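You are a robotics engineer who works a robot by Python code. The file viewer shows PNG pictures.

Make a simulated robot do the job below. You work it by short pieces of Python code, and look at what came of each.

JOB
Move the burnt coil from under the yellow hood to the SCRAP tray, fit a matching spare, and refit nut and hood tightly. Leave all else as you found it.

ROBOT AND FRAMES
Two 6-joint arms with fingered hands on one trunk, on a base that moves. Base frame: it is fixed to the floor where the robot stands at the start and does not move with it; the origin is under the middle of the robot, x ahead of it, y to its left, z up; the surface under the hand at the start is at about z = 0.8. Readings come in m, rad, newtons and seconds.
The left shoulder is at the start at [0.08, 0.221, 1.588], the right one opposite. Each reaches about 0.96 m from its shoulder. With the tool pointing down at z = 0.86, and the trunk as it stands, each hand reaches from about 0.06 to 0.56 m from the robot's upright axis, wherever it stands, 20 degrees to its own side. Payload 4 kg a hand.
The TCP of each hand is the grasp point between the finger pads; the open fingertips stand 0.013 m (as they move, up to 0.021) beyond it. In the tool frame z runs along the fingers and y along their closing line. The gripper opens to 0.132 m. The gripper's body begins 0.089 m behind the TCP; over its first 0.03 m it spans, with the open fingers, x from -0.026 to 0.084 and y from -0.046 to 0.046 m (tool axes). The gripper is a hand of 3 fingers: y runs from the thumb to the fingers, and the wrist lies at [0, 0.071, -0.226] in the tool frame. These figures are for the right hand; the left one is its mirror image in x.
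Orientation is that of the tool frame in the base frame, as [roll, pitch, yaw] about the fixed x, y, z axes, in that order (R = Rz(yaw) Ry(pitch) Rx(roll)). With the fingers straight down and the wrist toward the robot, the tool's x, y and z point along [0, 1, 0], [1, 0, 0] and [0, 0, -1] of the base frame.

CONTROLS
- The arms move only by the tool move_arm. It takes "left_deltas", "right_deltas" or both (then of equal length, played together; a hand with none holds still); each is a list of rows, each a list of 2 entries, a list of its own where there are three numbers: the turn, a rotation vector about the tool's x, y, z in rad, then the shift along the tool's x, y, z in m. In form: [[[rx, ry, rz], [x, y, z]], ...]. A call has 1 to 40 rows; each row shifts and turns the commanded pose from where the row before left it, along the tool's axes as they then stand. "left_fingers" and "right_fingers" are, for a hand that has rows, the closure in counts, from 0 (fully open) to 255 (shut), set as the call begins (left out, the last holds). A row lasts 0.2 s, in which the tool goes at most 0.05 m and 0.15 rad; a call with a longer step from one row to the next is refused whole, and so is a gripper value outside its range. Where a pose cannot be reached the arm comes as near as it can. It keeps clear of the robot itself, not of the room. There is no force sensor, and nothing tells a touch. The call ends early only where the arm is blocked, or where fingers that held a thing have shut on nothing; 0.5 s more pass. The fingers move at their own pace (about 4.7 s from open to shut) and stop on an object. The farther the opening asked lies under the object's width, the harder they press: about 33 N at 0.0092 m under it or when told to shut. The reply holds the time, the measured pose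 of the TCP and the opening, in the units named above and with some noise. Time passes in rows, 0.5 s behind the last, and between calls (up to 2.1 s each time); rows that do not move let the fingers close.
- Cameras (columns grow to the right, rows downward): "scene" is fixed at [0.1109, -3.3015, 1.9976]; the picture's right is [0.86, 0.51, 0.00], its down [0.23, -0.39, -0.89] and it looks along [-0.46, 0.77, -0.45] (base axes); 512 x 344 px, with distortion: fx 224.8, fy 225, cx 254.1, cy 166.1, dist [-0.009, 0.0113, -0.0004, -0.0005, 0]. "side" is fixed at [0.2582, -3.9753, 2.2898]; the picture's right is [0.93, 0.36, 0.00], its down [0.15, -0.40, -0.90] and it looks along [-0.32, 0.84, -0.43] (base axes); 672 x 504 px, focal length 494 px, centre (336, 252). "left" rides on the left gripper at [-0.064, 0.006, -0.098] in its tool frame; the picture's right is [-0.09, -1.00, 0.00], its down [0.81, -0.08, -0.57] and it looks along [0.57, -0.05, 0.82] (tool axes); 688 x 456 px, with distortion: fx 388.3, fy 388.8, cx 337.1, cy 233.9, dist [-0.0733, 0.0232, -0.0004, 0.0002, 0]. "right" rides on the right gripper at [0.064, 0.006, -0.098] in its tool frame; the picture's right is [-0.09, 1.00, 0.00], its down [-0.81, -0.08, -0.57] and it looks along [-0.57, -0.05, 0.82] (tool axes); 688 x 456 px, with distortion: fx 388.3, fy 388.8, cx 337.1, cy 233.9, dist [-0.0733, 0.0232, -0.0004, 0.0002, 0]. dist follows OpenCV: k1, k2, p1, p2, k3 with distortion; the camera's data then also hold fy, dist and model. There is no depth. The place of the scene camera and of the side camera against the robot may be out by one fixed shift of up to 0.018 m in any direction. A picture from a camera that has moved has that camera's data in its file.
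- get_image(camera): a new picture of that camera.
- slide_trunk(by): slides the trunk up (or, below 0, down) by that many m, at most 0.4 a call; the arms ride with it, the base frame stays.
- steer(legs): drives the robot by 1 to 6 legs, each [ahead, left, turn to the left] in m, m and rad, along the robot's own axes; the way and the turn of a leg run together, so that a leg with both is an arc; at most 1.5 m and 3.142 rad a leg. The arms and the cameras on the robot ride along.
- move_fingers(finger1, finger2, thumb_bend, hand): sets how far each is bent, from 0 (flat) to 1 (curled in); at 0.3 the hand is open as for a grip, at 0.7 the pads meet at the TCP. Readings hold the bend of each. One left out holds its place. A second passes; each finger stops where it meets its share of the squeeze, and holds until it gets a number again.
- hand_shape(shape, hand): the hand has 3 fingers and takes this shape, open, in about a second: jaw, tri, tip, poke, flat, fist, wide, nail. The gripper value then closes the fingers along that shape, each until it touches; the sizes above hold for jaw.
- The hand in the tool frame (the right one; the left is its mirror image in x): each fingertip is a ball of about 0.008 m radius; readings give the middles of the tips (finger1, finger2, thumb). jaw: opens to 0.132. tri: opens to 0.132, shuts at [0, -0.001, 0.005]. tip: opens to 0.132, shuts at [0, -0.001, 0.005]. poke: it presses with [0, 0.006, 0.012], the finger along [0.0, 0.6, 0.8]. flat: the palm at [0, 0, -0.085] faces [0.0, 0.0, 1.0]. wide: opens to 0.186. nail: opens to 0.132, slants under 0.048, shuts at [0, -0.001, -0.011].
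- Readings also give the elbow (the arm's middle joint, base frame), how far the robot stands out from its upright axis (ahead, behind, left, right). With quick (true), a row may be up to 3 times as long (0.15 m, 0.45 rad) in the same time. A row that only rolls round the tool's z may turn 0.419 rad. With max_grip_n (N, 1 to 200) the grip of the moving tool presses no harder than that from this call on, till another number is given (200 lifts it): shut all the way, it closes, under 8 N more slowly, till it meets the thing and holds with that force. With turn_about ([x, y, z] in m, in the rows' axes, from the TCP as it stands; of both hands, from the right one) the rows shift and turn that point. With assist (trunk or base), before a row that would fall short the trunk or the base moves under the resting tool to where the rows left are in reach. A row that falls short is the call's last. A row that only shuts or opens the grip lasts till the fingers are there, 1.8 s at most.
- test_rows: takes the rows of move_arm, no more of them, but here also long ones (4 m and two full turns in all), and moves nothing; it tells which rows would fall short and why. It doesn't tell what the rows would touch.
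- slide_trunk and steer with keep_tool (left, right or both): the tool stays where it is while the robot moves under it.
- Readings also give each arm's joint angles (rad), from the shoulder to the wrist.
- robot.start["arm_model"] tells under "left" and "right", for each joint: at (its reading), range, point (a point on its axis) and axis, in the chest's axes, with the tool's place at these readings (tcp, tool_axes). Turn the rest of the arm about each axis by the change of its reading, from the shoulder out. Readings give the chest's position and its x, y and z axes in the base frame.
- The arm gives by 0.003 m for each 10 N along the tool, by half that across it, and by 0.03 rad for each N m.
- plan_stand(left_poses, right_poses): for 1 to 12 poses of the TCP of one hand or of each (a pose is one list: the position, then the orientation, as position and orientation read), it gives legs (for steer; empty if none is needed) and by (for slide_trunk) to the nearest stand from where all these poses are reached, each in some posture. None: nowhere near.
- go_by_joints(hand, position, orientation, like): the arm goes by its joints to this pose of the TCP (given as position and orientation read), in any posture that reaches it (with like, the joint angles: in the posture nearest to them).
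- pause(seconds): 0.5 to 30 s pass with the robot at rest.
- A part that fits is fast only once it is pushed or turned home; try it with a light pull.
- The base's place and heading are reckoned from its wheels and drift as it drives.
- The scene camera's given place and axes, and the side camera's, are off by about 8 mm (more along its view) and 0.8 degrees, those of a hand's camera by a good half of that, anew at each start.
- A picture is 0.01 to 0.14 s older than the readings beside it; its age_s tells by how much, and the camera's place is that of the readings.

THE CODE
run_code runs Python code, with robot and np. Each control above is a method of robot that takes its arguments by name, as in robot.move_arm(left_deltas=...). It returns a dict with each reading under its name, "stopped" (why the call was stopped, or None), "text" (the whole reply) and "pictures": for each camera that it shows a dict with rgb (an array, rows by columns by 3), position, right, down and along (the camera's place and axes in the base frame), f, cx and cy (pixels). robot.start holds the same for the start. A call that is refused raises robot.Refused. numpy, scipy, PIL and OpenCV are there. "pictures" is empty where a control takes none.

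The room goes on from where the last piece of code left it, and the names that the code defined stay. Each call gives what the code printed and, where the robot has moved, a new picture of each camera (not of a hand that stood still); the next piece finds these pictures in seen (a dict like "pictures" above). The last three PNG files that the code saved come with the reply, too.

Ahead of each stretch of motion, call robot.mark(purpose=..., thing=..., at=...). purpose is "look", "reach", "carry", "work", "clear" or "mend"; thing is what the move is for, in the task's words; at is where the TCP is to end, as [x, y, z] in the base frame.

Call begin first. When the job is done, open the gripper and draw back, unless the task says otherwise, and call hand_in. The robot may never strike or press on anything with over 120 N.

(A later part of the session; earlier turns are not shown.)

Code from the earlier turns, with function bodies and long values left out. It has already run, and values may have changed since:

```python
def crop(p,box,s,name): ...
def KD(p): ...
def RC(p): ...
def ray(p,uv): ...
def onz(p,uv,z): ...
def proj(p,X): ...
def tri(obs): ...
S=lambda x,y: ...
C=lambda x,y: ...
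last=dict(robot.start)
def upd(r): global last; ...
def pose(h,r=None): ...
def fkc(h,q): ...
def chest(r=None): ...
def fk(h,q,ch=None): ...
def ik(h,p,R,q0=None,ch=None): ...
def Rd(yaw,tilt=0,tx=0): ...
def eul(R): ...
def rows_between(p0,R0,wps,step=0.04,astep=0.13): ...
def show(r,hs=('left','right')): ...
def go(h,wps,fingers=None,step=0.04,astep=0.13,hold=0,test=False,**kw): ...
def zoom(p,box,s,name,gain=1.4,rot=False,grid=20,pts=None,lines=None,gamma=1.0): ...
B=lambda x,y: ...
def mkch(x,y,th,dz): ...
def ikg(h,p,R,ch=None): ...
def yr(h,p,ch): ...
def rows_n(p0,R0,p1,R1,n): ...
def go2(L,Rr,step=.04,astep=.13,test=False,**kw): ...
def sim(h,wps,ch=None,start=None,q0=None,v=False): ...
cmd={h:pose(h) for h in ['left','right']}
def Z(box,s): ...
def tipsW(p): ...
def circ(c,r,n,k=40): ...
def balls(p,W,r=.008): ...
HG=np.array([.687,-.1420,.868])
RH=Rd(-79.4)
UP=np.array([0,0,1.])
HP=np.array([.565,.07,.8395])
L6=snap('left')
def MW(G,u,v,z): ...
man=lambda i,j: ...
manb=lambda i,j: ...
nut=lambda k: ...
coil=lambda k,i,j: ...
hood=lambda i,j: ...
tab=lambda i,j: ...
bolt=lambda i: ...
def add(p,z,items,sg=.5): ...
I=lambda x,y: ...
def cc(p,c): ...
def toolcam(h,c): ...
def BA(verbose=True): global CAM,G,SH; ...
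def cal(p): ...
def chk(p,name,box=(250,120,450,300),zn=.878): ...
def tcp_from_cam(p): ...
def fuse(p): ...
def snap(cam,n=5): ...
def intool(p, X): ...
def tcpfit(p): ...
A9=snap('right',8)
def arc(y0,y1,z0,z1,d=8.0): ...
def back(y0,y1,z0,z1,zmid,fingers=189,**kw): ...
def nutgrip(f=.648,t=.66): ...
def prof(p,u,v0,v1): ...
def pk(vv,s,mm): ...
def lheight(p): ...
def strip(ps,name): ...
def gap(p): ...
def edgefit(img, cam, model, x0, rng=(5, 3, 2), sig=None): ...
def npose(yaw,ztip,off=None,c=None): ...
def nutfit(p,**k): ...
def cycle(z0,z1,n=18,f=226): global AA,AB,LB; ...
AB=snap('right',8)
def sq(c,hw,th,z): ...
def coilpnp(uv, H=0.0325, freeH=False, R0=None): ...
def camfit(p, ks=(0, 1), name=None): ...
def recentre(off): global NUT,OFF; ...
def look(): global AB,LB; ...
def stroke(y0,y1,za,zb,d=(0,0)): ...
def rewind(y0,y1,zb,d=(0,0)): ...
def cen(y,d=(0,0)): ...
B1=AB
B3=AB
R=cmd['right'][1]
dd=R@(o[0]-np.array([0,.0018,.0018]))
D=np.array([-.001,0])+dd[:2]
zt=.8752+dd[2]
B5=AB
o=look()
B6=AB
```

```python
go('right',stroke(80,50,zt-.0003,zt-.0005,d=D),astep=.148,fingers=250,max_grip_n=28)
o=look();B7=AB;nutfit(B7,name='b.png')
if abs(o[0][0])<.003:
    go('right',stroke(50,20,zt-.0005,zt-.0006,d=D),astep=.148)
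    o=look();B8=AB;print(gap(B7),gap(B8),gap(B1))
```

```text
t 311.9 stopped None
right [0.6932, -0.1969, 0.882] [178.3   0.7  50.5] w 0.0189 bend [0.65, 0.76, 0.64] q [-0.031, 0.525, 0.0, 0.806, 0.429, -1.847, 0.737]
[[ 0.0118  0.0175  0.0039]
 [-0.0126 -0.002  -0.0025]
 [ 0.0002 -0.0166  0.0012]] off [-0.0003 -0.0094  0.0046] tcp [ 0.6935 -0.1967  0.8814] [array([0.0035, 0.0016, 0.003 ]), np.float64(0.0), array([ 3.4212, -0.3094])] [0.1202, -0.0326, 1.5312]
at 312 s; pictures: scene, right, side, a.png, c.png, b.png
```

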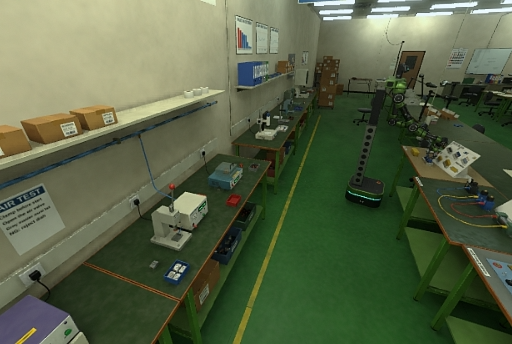

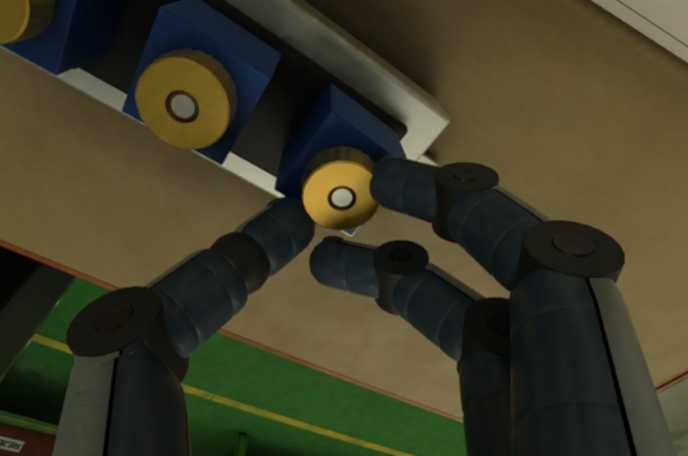

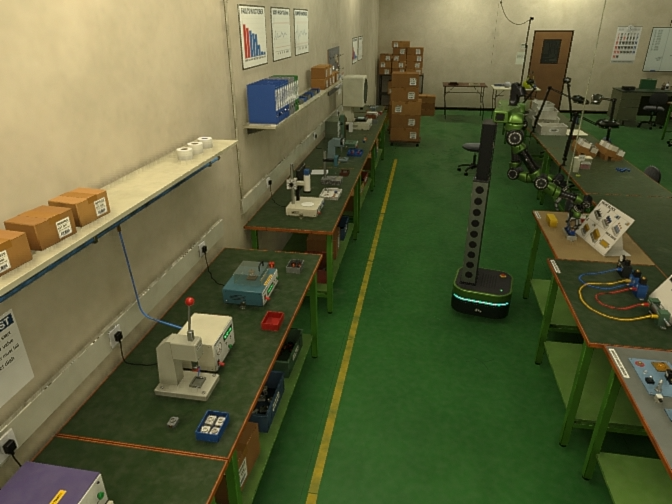

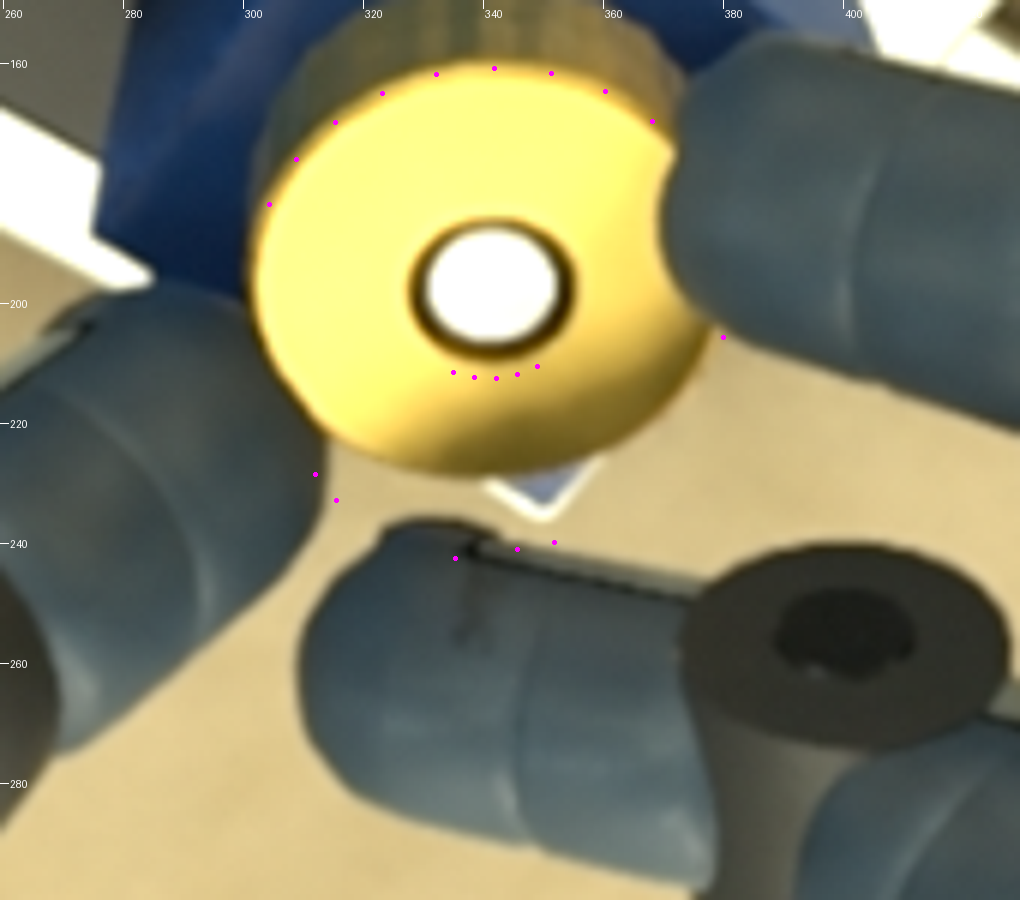

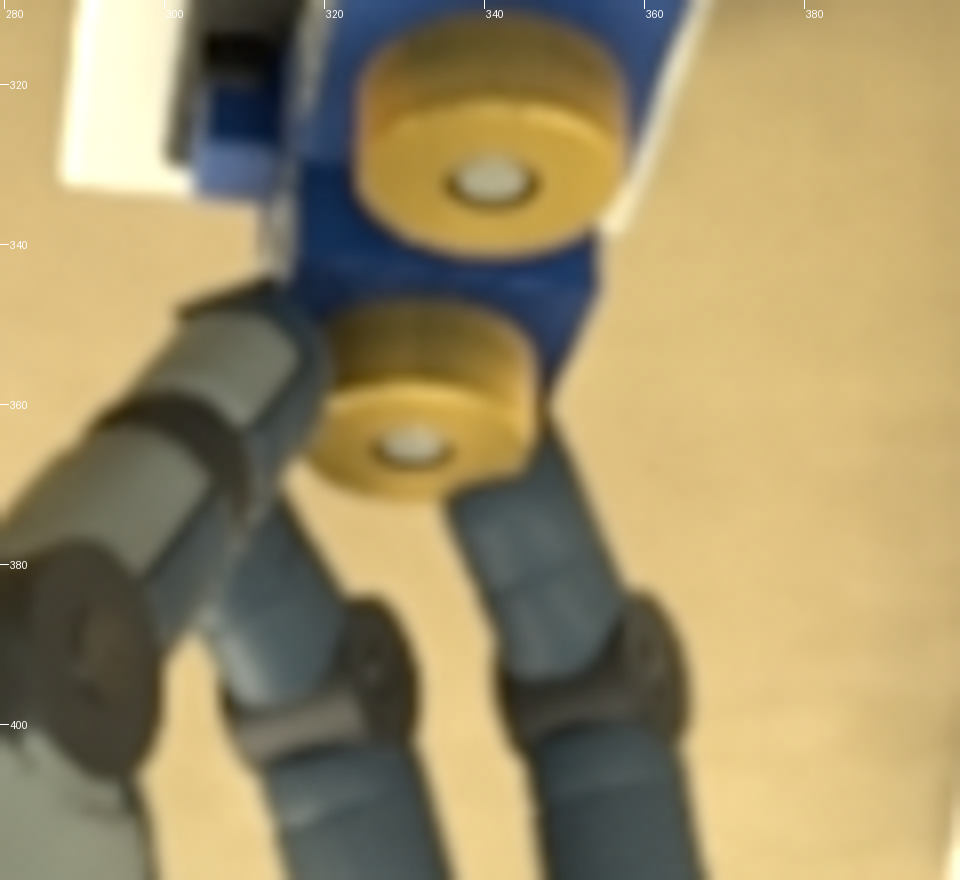

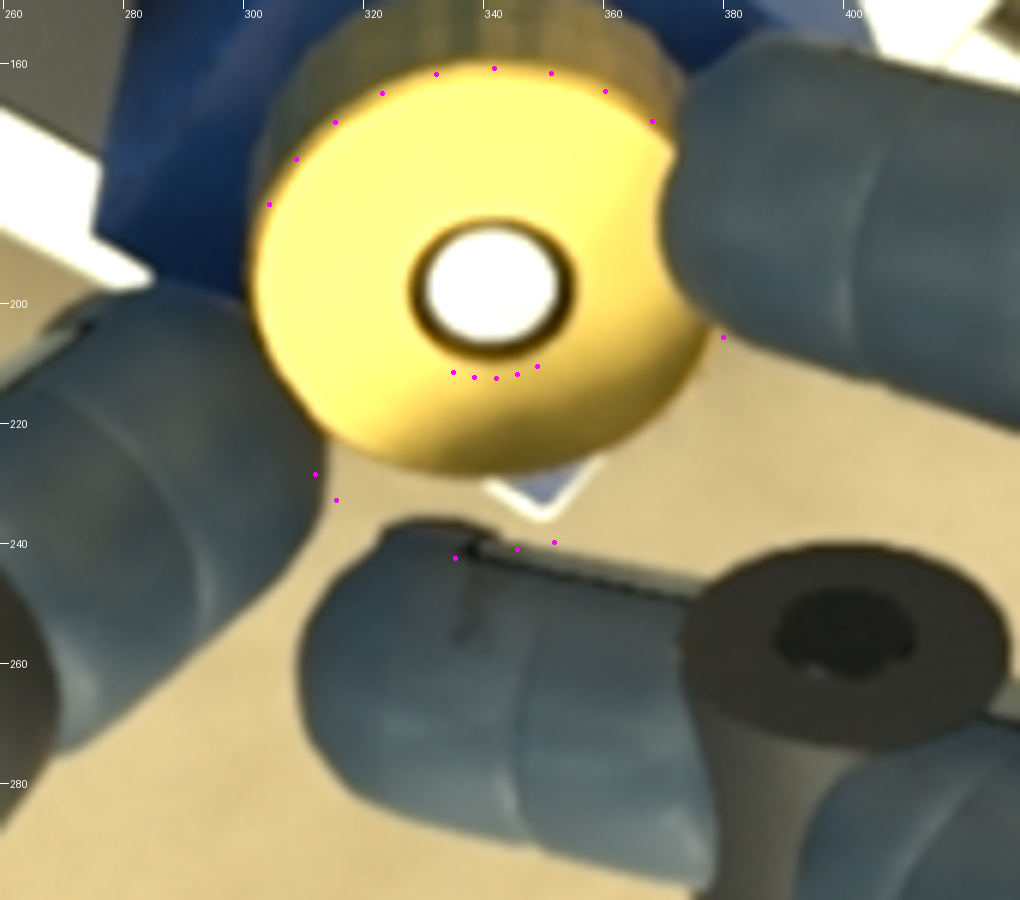

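```python
go('right',[],fingers=196,hold=2)
m=snap('right',6);off=m['tcp'][0]-cmd['right'][0];print('off',off)
w=[npose(y,zt+dz,c=cen(y,D)) for y,dz in zip(np.linspace(50,140,12)[1:],[.002,.004,.005,.005,.005,.005,.005,.005,.004,.002,0])]
go('right',w,astep=.148)
o=look();B9=AB;print(gap(B9),gap(A9));nutfit(A9,name='b.png')
```

```text
t 313.3 stopped None
right [0.6988, -0.191, 0.8783] [178.1  -0.1  49.4] w 0.0311 bend [0.61, 0.61, 0.6] q [-0.031, 0.522, 0.0, 0.813, 0.447, -1.831, 0.745]
off [ 0.0054 -0.0035  0.0025]
t 316.0 stopped None
right [0.699, -0.1948, 0.8811] [178.1  -0.2 139.8] w 0.0298 bend [0.61, 0.61, 0.61] q [-0.188, 0.536, 0.0, 0.794, -0.412, -1.852, -0.688]
[[ 0.012   0.0236  0.005 ]
 [-0.0124  0.0226  0.0054]
 [-0.0006 -0.0244  0.004 ]] off [ 0.006  -0.0052  0.0036] tcp [ 0.6998 -0.1951  0.8809] [array([0.0011, 0.003 , 0.002 ]), np.float64(0.18), array([-0.2725, -0.0612])] [0.1232, -0.0305, 1.5319]
(np.int64(347), np.float64(226.82), np.float64(230.64), np.float64(3.81)) (np.int64(341), np.float64(228.07), np.float64(231.83), np.float64(3.76))
at 316 s; pictures: scene, right, side, a.png, c.png, b.png
```

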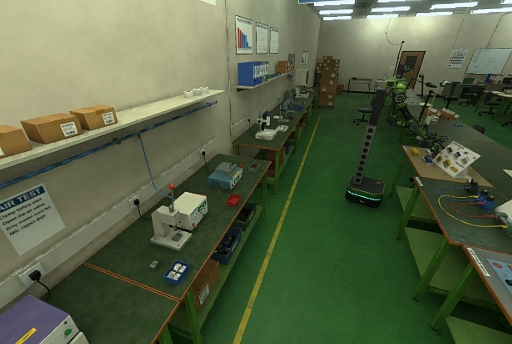

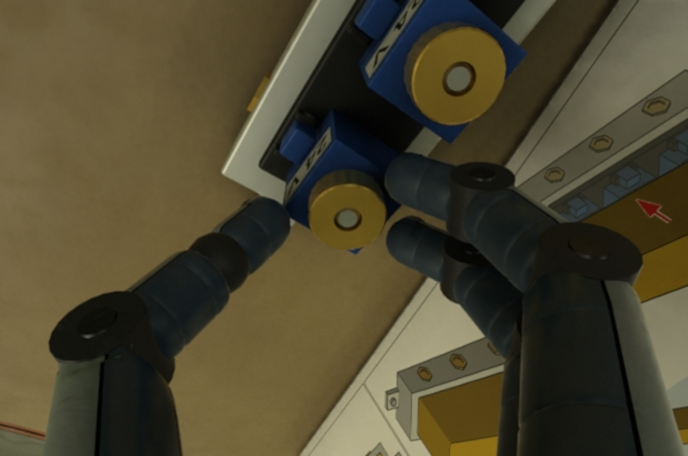

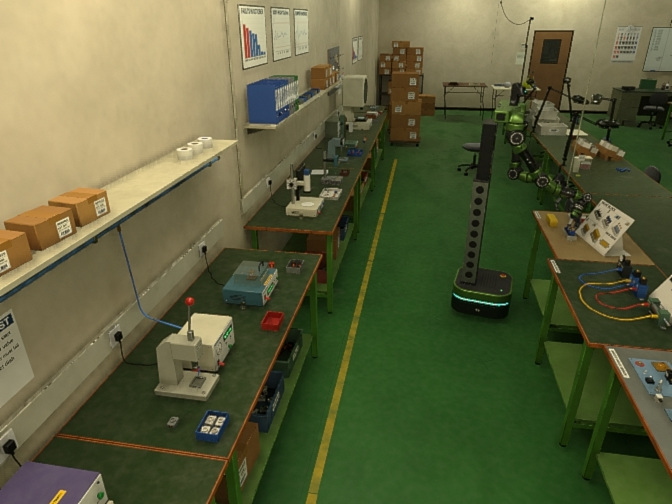

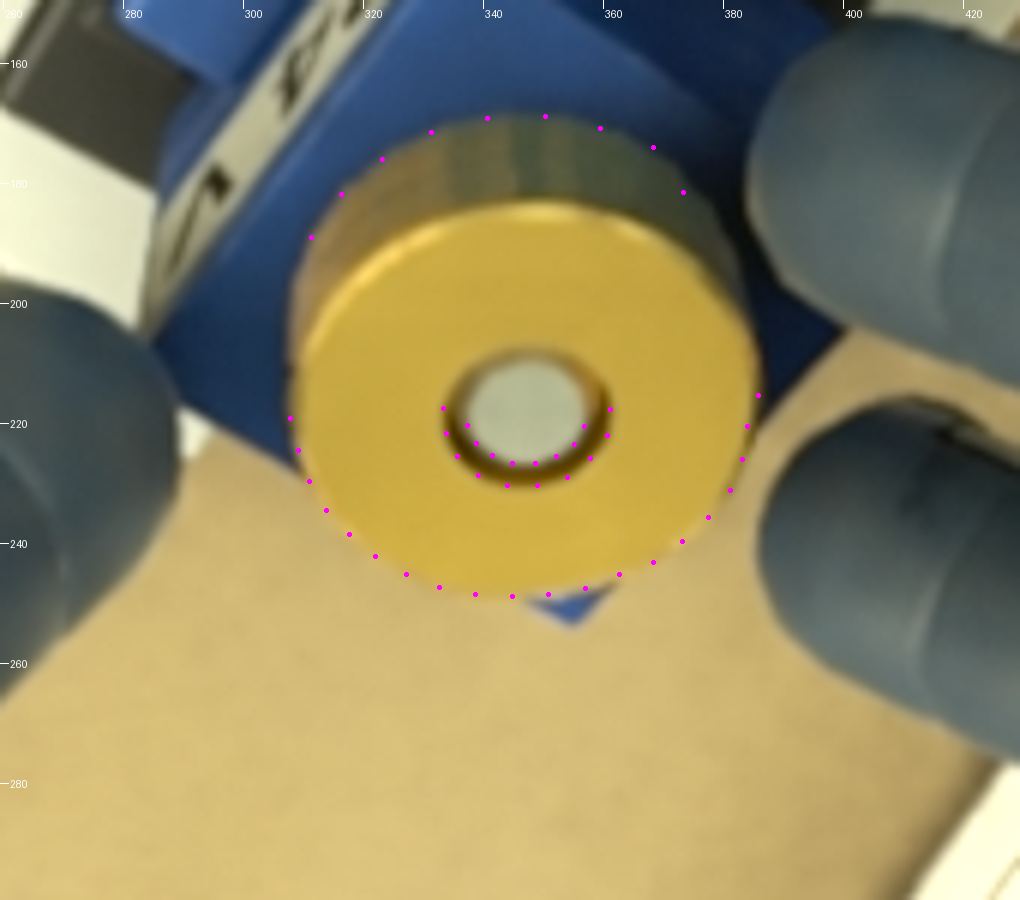

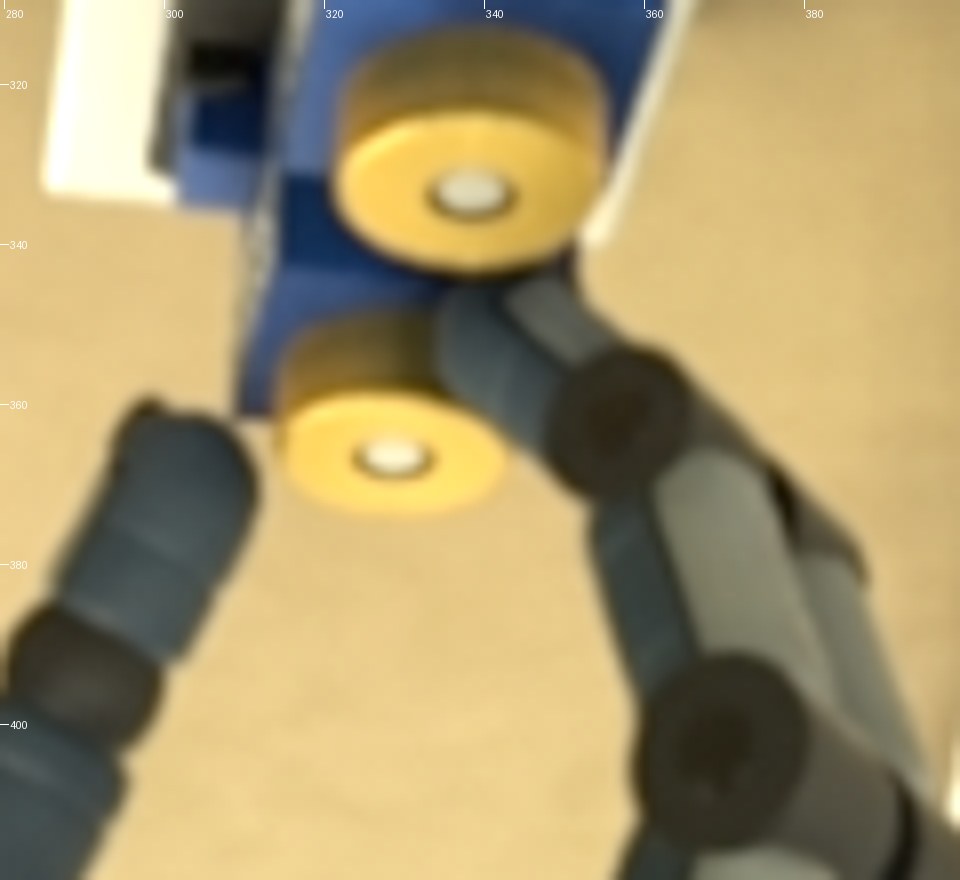

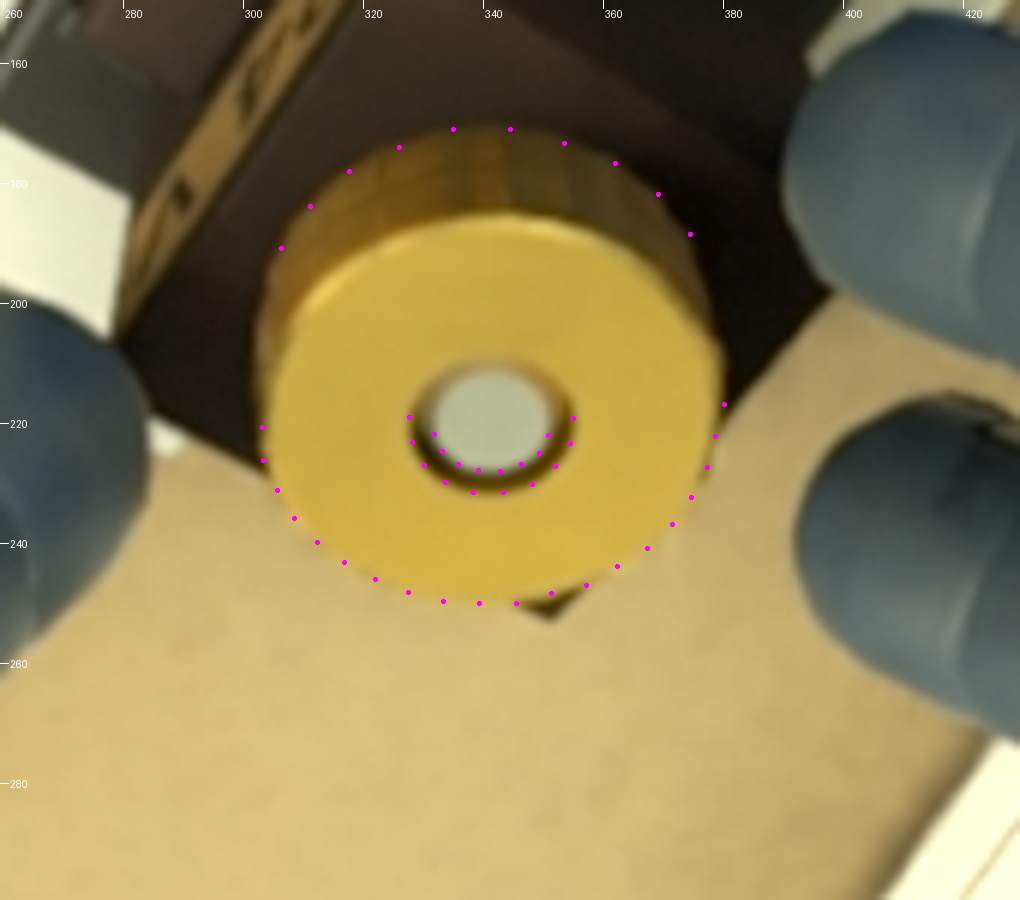

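```python
R=cmd['right'][1];dd=R@(o[0]-np.array([-.0005,.0018,.0019]));D=D+dd[:2];zt=zt+dd[2];print(D,zt)
go('right',[npose(140,zt,c=cen(140,D))],fingers=246,hold=6,max_grip_n=24)
o=look();C0=AB;nutfit(C0,name='b.png')
def yawerr(p): return np.degrees(eul(p['tcp'][1])[2]-eul(cmd['right'][1])[2])
print(yawerr(B9),yawerr(C0))
go('right',stroke(140,120,zt,zt,d=D),astep=.148)
o=look();C1=AB;print(yawerr(C1),gap(C0),gap(C1))
```

```text
[-0.005   0.0032] 0.8731121785943925
t 317.5 stopped None
right [0.6995, -0.1935, 0.8799] [178.1  -0.1 139.7] w 0.0229 bend [0.63, 0.64, 0.63] q [-0.192, 0.538, 0.0, 0.789, -0.41, -1.85, -0.681]
[[ 0.0122  0.0193  0.0048]
 [-0.0121  0.0182  0.0051]
 [-0.0009 -0.0187  0.0027]] off [ 0.006  -0.0051  0.0028] tcp [ 0.6993 -0.193   0.8801] [array([-0.0001,  0.0019,  0.0019]), np.float64(0.25), array([-0.3132, -0.0822])] [0.1231, -0.0309, 1.5319]
-0.22571236728452843 -0.33245570950825815
t 318.7 stopped None
right [0.6977, -0.1874, 0.8799] [177.8  -0.3 120.1] w 0.0219 bend [0.67, 0.63, 0.64] q [-0.164, 0.578, 0.0, 0.717, -0.227, -1.915, -0.368]
[[ 0.0119  0.0148  0.0034]
 [-0.0117  0.0191  0.0048]
 [-0.0001 -0.0146  0.0012]] off [ 0.0045 -0.0002  0.0026] tcp [ 0.6974 -0.1876  0.8798] [array([-0.0057,  0.0016,  0.0015]), np.float64(0.13), array([-0.254, -0.04 ])] [0.1225, -0.0288, 1.5328]
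0.0940245971264221 (np.int64(344), np.float64(230.33), np.float64(234.23), np.float64(3.9)) (np.int64(344), np.float64(245.25), np.float64(249.13), np.float64(3.88))
at 319 s; pictures: scene, right, side, b.png, a.png, c.png
```

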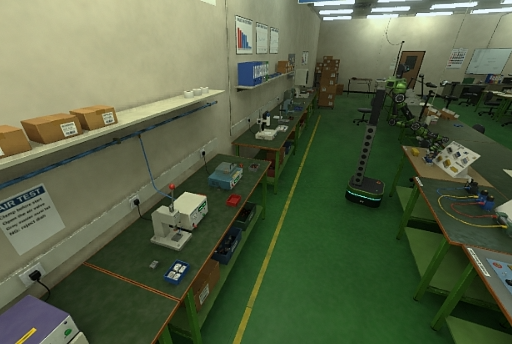

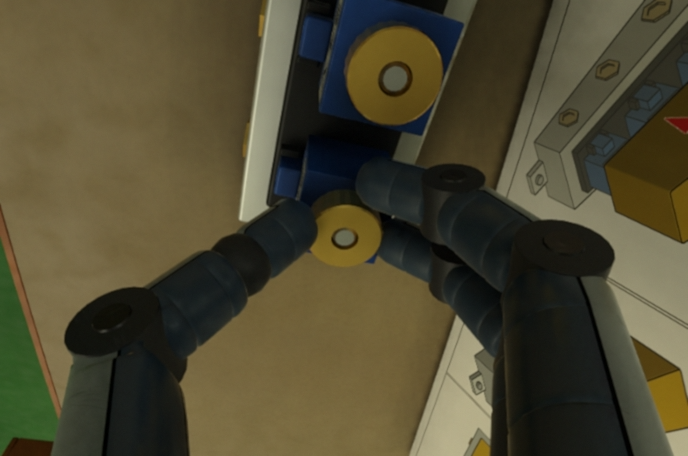

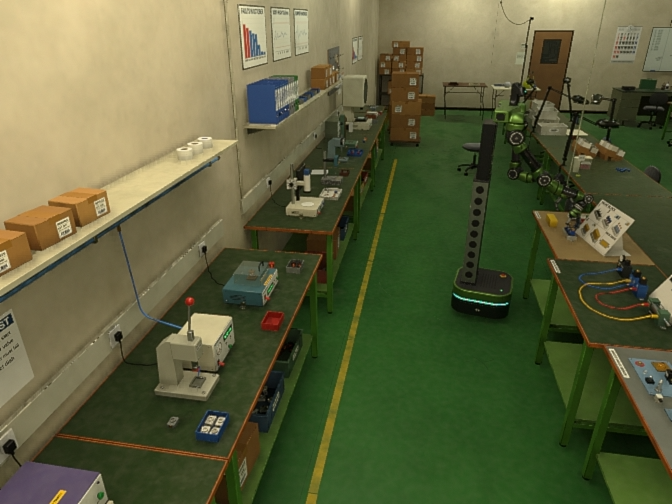

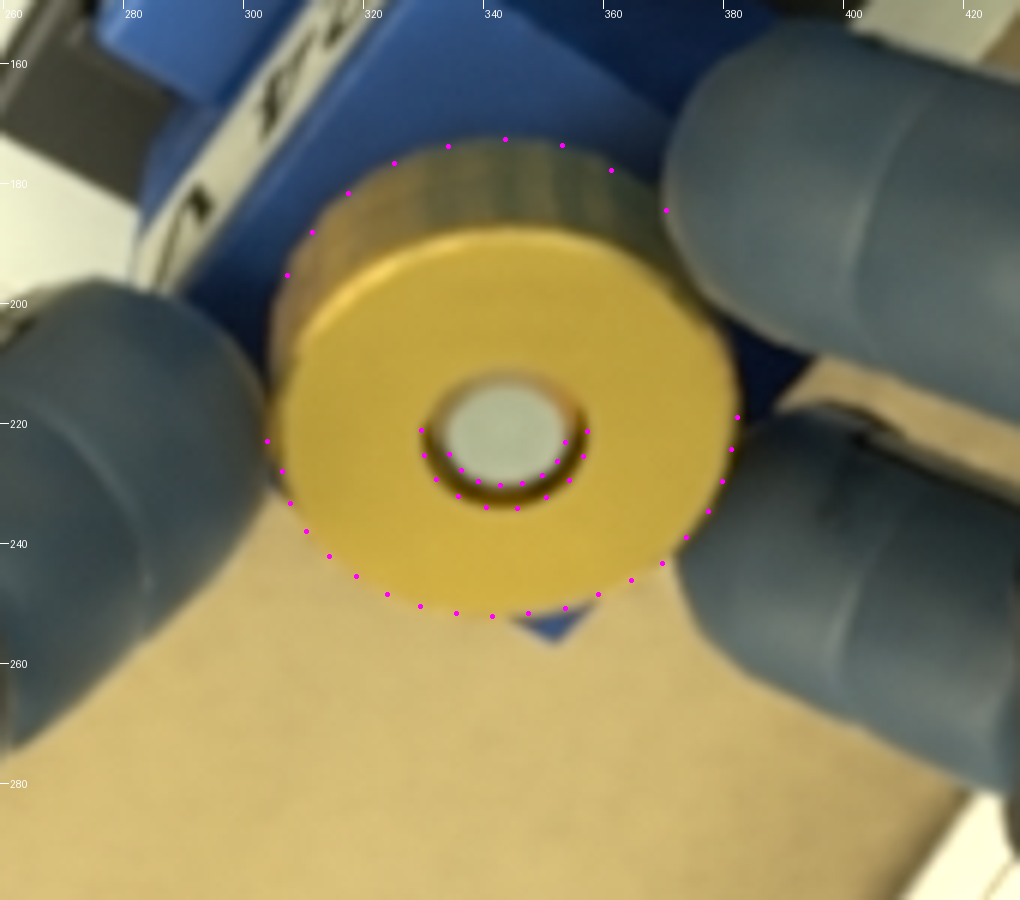

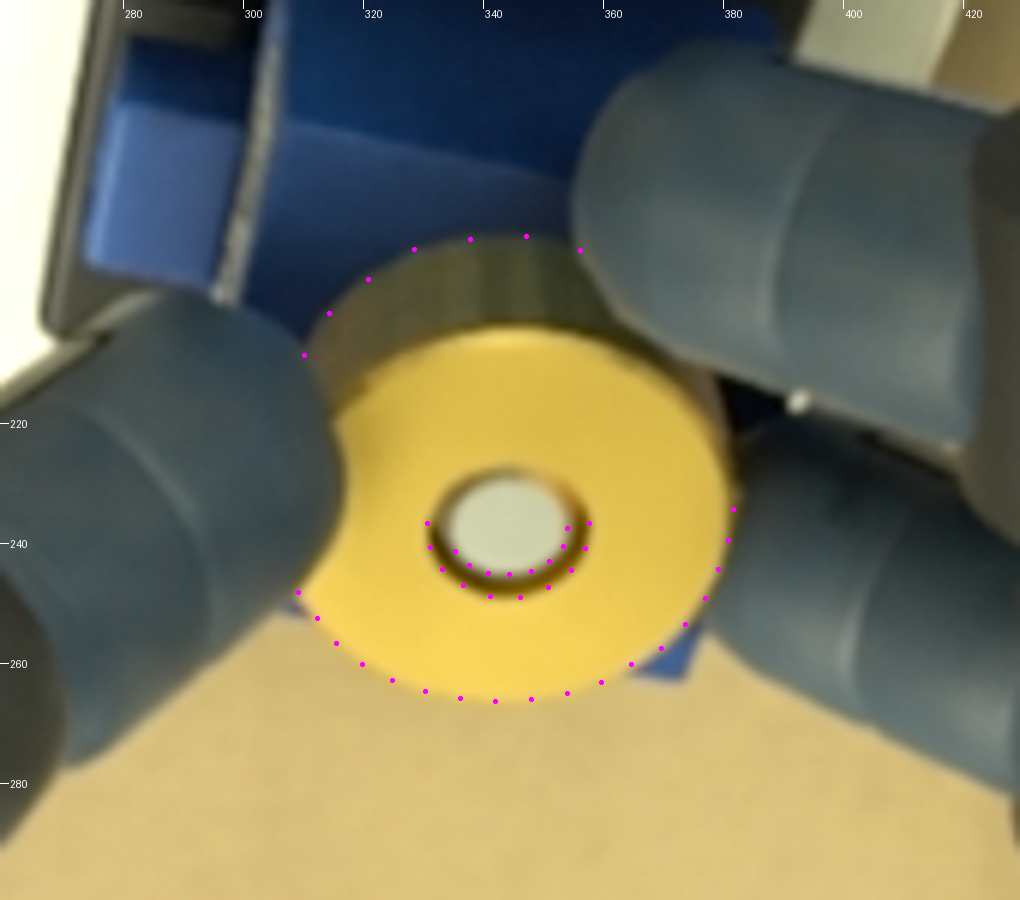

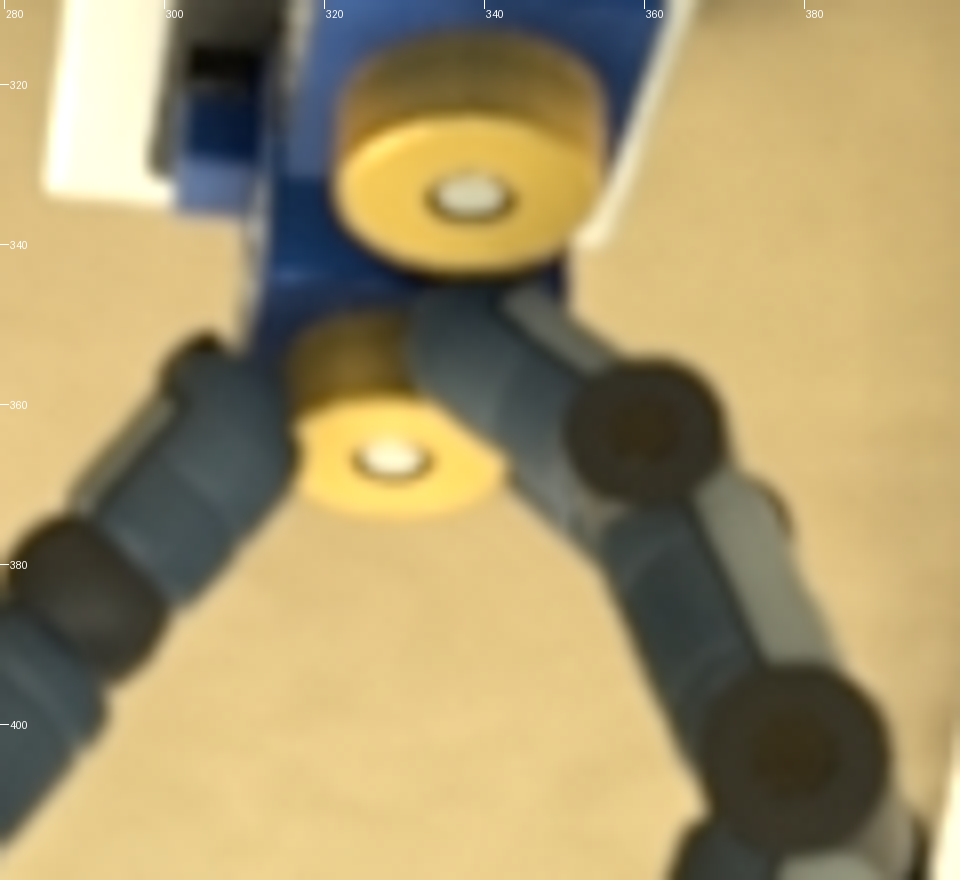

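```python
robot.mark(purpose='clear',thing='nut',at=[.699,-.194,.882])
go('right',[],fingers=198,hold=1)
go('right',[npose(140,zt+.0015,c=cen(140,D))],astep=.148)
o=look();C2=AB
v=[]
for i in range(5):
    q=snap('right',8);v.append([nutfit(q)[2][0],gap(q)[3]])
print(np.array(v).T,np.mean(v,0),yawerr(C2))
for k in ('A9','A10','B3','B4','B9','C0'): q=globals()[k];print(k,nutfit(q),gap(q))
```

```text
t 319.9 stopped None
right [0.6989, -0.1923, 0.881] [177.9  -0.1 119.6] w 0.0295 bend [0.63, 0.61, 0.62] q [-0.161, 0.583, 0.0, 0.714, -0.229, -1.916, -0.363]
t 321.0 stopped None
right [0.6986, -0.1933, 0.8819] [178.   -0.3 139.4] w 0.0296 bend [0.61, 0.61, 0.61] q [-0.192, 0.538, 0.0, 0.796, -0.407, -1.859, -0.681]
[[ 0.0115  0.0223  0.0057]
 [-0.0122  0.0225  0.0045]
 [ 0.001  -0.0233  0.0038]] off [ 0.0055 -0.0046  0.0038] tcp [ 0.6988 -0.1925  0.8825] [array([ 0.0005,  0.0017, -0.0083]), np.float64(0.0), array([3., 0.])] [0.1234, -0.0303, 1.5324]
[[3.   3.   3.   3.   3.  ]
 [3.78 3.78 3.78 3.77 3.78]] [3.    3.778] -0.6246296349154248
A9 [array([0.0001, 0.0012, 0.0029]), np.float64(0.26), array([-0.2482, -0.0358])] (np.int64(341), np.float64(228.07), np.float64(231.83), np.float64(3.76))
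A10 [array([0.0003, 0.0016, 0.0028]), np.float64(0.24), array([-0.1744,  0.0154])] (np.int64(342), np.float64(227.69), np.float64(231.47), np.float64(3.78))
B3 [array([0.0035, 0.0003, 0.0038]), np.float64(0.25), array([ 0.1401, -0.0484])] (np.int64(338), np.float64(217.25), np.float64(221.94), np.float64(4.69))
B4 [array([-0.0002,  0.0023,  0.0021]), np.float64(0.19), array([ 0.1443, -0.0197])] (np.int64(345), np.float64(229.39), np.float64(233.99), np.float64(4.6))
B9 [array([0.0011, 0.003 , 0.002 ]), np.float64(0.18), array([-0.2725, -0.0612])] (np.int64(347), np.float64(226.82), np.float64(230.64), np.float64(3.81))
C0 [array([-0.0001,  0.0019,  0.0019]), np.float64(0.25), array([-0.3132, -0.0822])] (np.int64(344), np.float64(230.33), np.float64(234.23), np.float64(3.9))
at 321 s; pictures: scene, right, side, a.png, c.png
```

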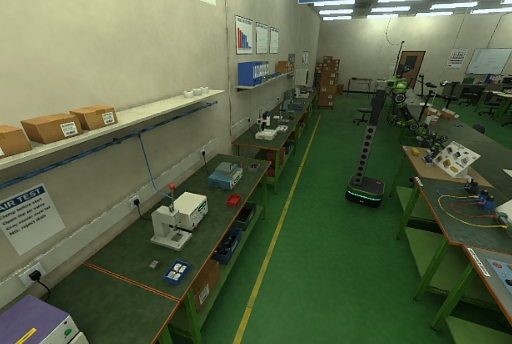

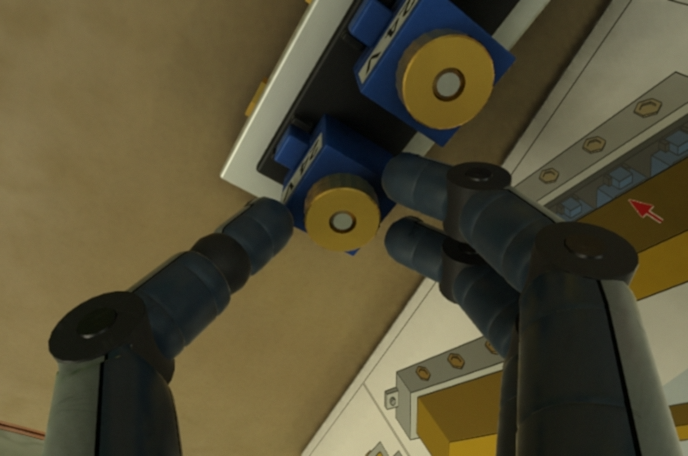

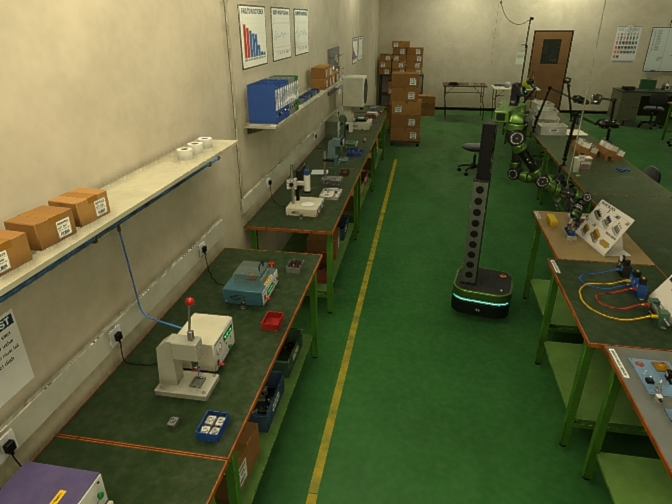

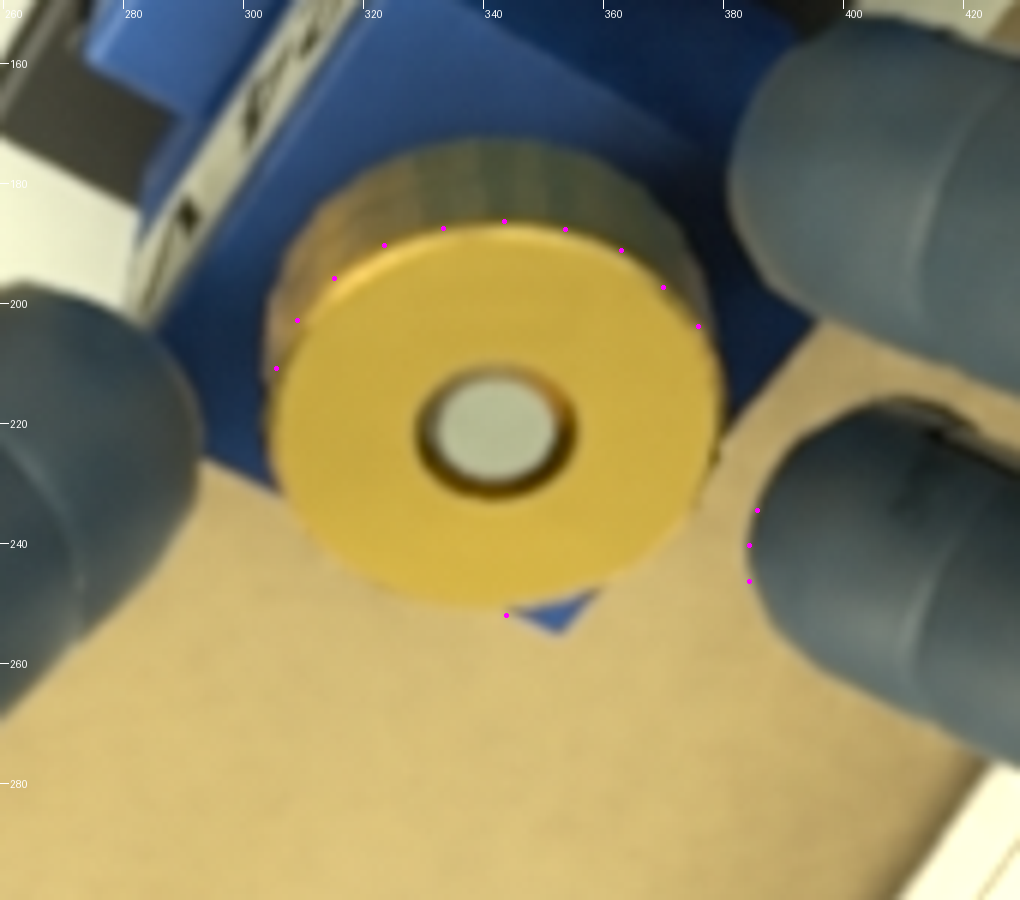

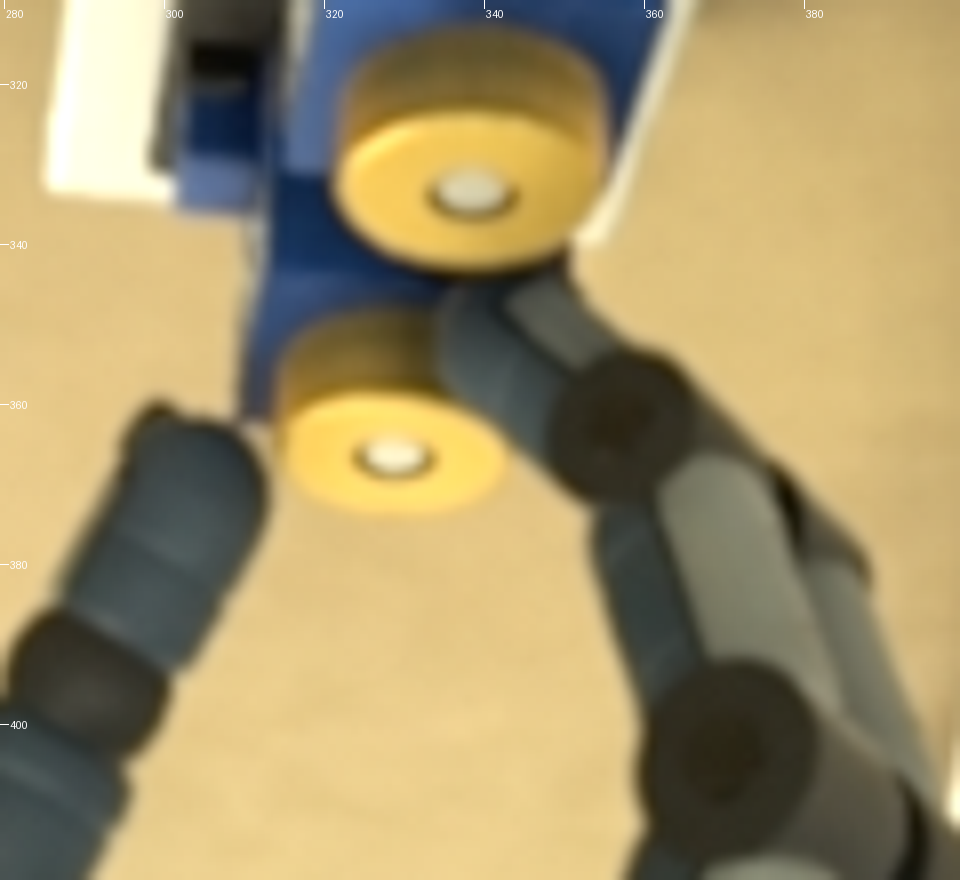

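```python
ml=snap('left',8);mr=snap('right',8)
print(ml['tcp'][0]-cmd['left'][0],np.degrees(eul(ml['tcp'][1])),np.degrees(eul(cmd['left'][1])))
HPv=np.array(HP,float);HGv=np.array(HG,float);print(HPv,HGv,UP)
r=go('left',[(HPv+[0,0,.06],RH),(HPv,RH),(HPv+[0,0,.06],RH),(HGv+[0,0,.075],RH),(HGv-[0,0,.012],RH)],test=True)
r=go('right',[(cmd['right'][0]+[0,0,.04],cmd['right'][1]),(np.array([.5475,-.389,.9726]),Rd(220,-15))],test=True)
print(last['text'])
```

```text
[ 0.0007  0.0012 -0.0001] [179.8323  -7.7866 -75.9765] [180.  -8. -76.]
[0.565  0.07   0.8395] [ 0.687 -0.142  0.868] [0. 0. 1.]
left hand would fall short: row 13, 14 (row 13: the arm would meet the other arm; short by 0.036 m and 0.0 rad; the last pose is in reach with the trunk moved by -0.35 m; with assist the robot looks for a place from which the rows are in reach)
left fingertips at the last pose, as now bent (base frame): [[0.642, -0.138, 0.85], [0.647, -0.162, 0.85], [0.732, -0.133, 0.851]]
every row is in reach
right fingertips at the last pose, as now bent (base frame): [[0.529, -0.382, 0.967], [0.546, -0.367, 0.974], [0.567, -0.41, 0.971]]
clock: 321.0
left_position: [0.631, 0.0212, 0.9507]
left_orientation: [3.139, -0.136, -1.325]
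left_grip_width: 0.0706
left_shape: jaw
left_bend: [0.48, 0.48, 0.48]
left_fingertips: [[-0.0122, 0.0439, 0.0054], [0.0115, 0.0439, 0.0046], [0.0008, -0.0454, 0.0032]]
left_joint angles: [-0.421, 0.01, 0.0, 1.719, -0.358, -1.11, -2.372]
left_elbow: [0.2361, 0.1734, 1.1567]
right_position: [0.6986, -0.1933, 0.8819]
right_orientation: [3.107, -0.006, 2.433]
right_grip_width: 0.0296
right_shape: jaw
right_bend: [0.61, 0.61, 0.61]
right_fingertips: [[0.0115, 0.0223, 0.0057], [-0.0122, 0.0225, 0.0045], [0.001, -0.0233, 0.0038]]
right_joint angles: [-0.192, 0.538, 0.0, 0.796, -0.407, -1.859, -0.681]
right_elbow: [0.4192, -0.2086, 1.2302]
right joints allow a turn about the tool's z of: [3.665, -2.269]
trunk travel left (down, up): [-0.785, 0.055]
robot x, y, heading: [0.1208, -0.0316, -0.0]
stands out: [0.681, 0.29, 0.315, 0.305]
chest position: [0.1234, -0.0303, 1.5324]
chest axes: [[1.0, 0.0012, -0.0024], [-0.0012, 1.0, 0.0001], [0.0024, -0.0001, 1.0]]
at 321 s; pictures: scene, side
```

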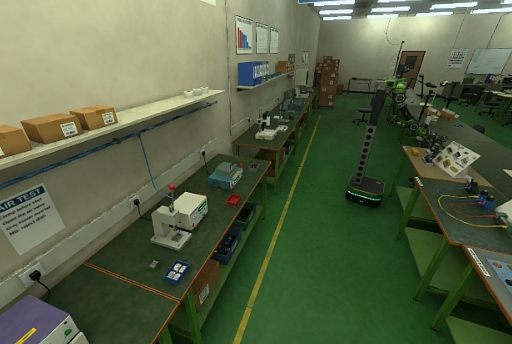

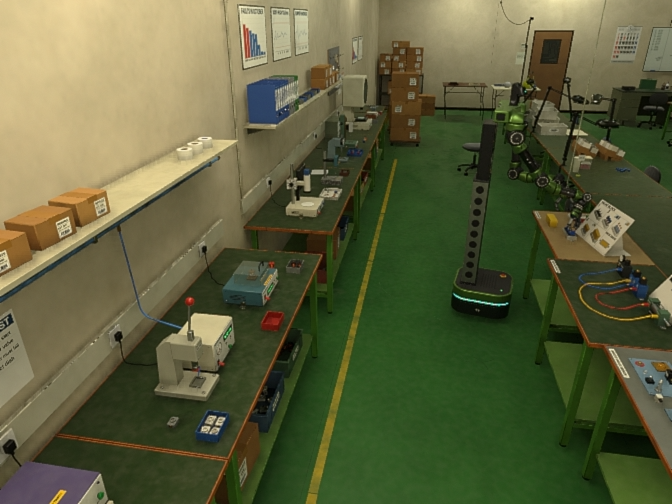

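```python
cmd['left']=(ml['tcp'][0].copy(),ml['tcp'][1].copy());cmd['right']=(mr['tcp'][0].copy(),mr['tcp'][1].copy())
robot.mark(purpose='reach',thing='yellow hood',at=[.565,.069,.8395])
r=go2([(np.array([.5647,.0685,.8985]),RH)],[(cmd['right'][0]+[0,0,.03],cmd['right'][1]),(np.array([.5485,-.389,.972]),Rd(220,-15))],left_fingers=110,right_fingers=120)
M1=snap('left',8);R1=snap('right',8)
print(M1['tcp'][0],L6['tcp'][0],np.degrees(eul(M1['tcp'][1])))
zoom(M1,(220,60,440,330),4,'a.png');zoom(L6,(220,60,440,330),4,'b.png')
r=go('left',[(HPv,RH),(HPv+[0,0,.1],RH),(HGv+[0,0,.075],RH),(HGv-[0,0,.012],RH)],test=True)
```

```text
t 324.0 stopped None
left [0.5644, 0.0683, 0.8989] [-180.    -0.1  -79.4] w 0.0742 bend [0.47, 0.47, 0.48] q [-0.435, -0.152, 0.0, 1.744, -0.447, -1.035, -2.402]
right [0.5496, -0.3902, 0.9716] [-179.6   15.1 -139.9] w 0.0691 bend [0.49, 0.49, 0.49] q [0.443, -0.258, 0.0, 2.025, -0.103, -1.028, -2.595]
[0.5643 0.0673 0.8987] [0.5647 0.0676 0.8981] [179.9461  -0.0673 -79.4444]
every row is in reach
left fingertips at the last pose, as now bent (base frame): [[0.641, -0.14, 0.851], [0.645, -0.163, 0.851], [0.733, -0.135, 0.852]]
at 324 s; pictures: scene, right, left, side, a.png, b.png
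```

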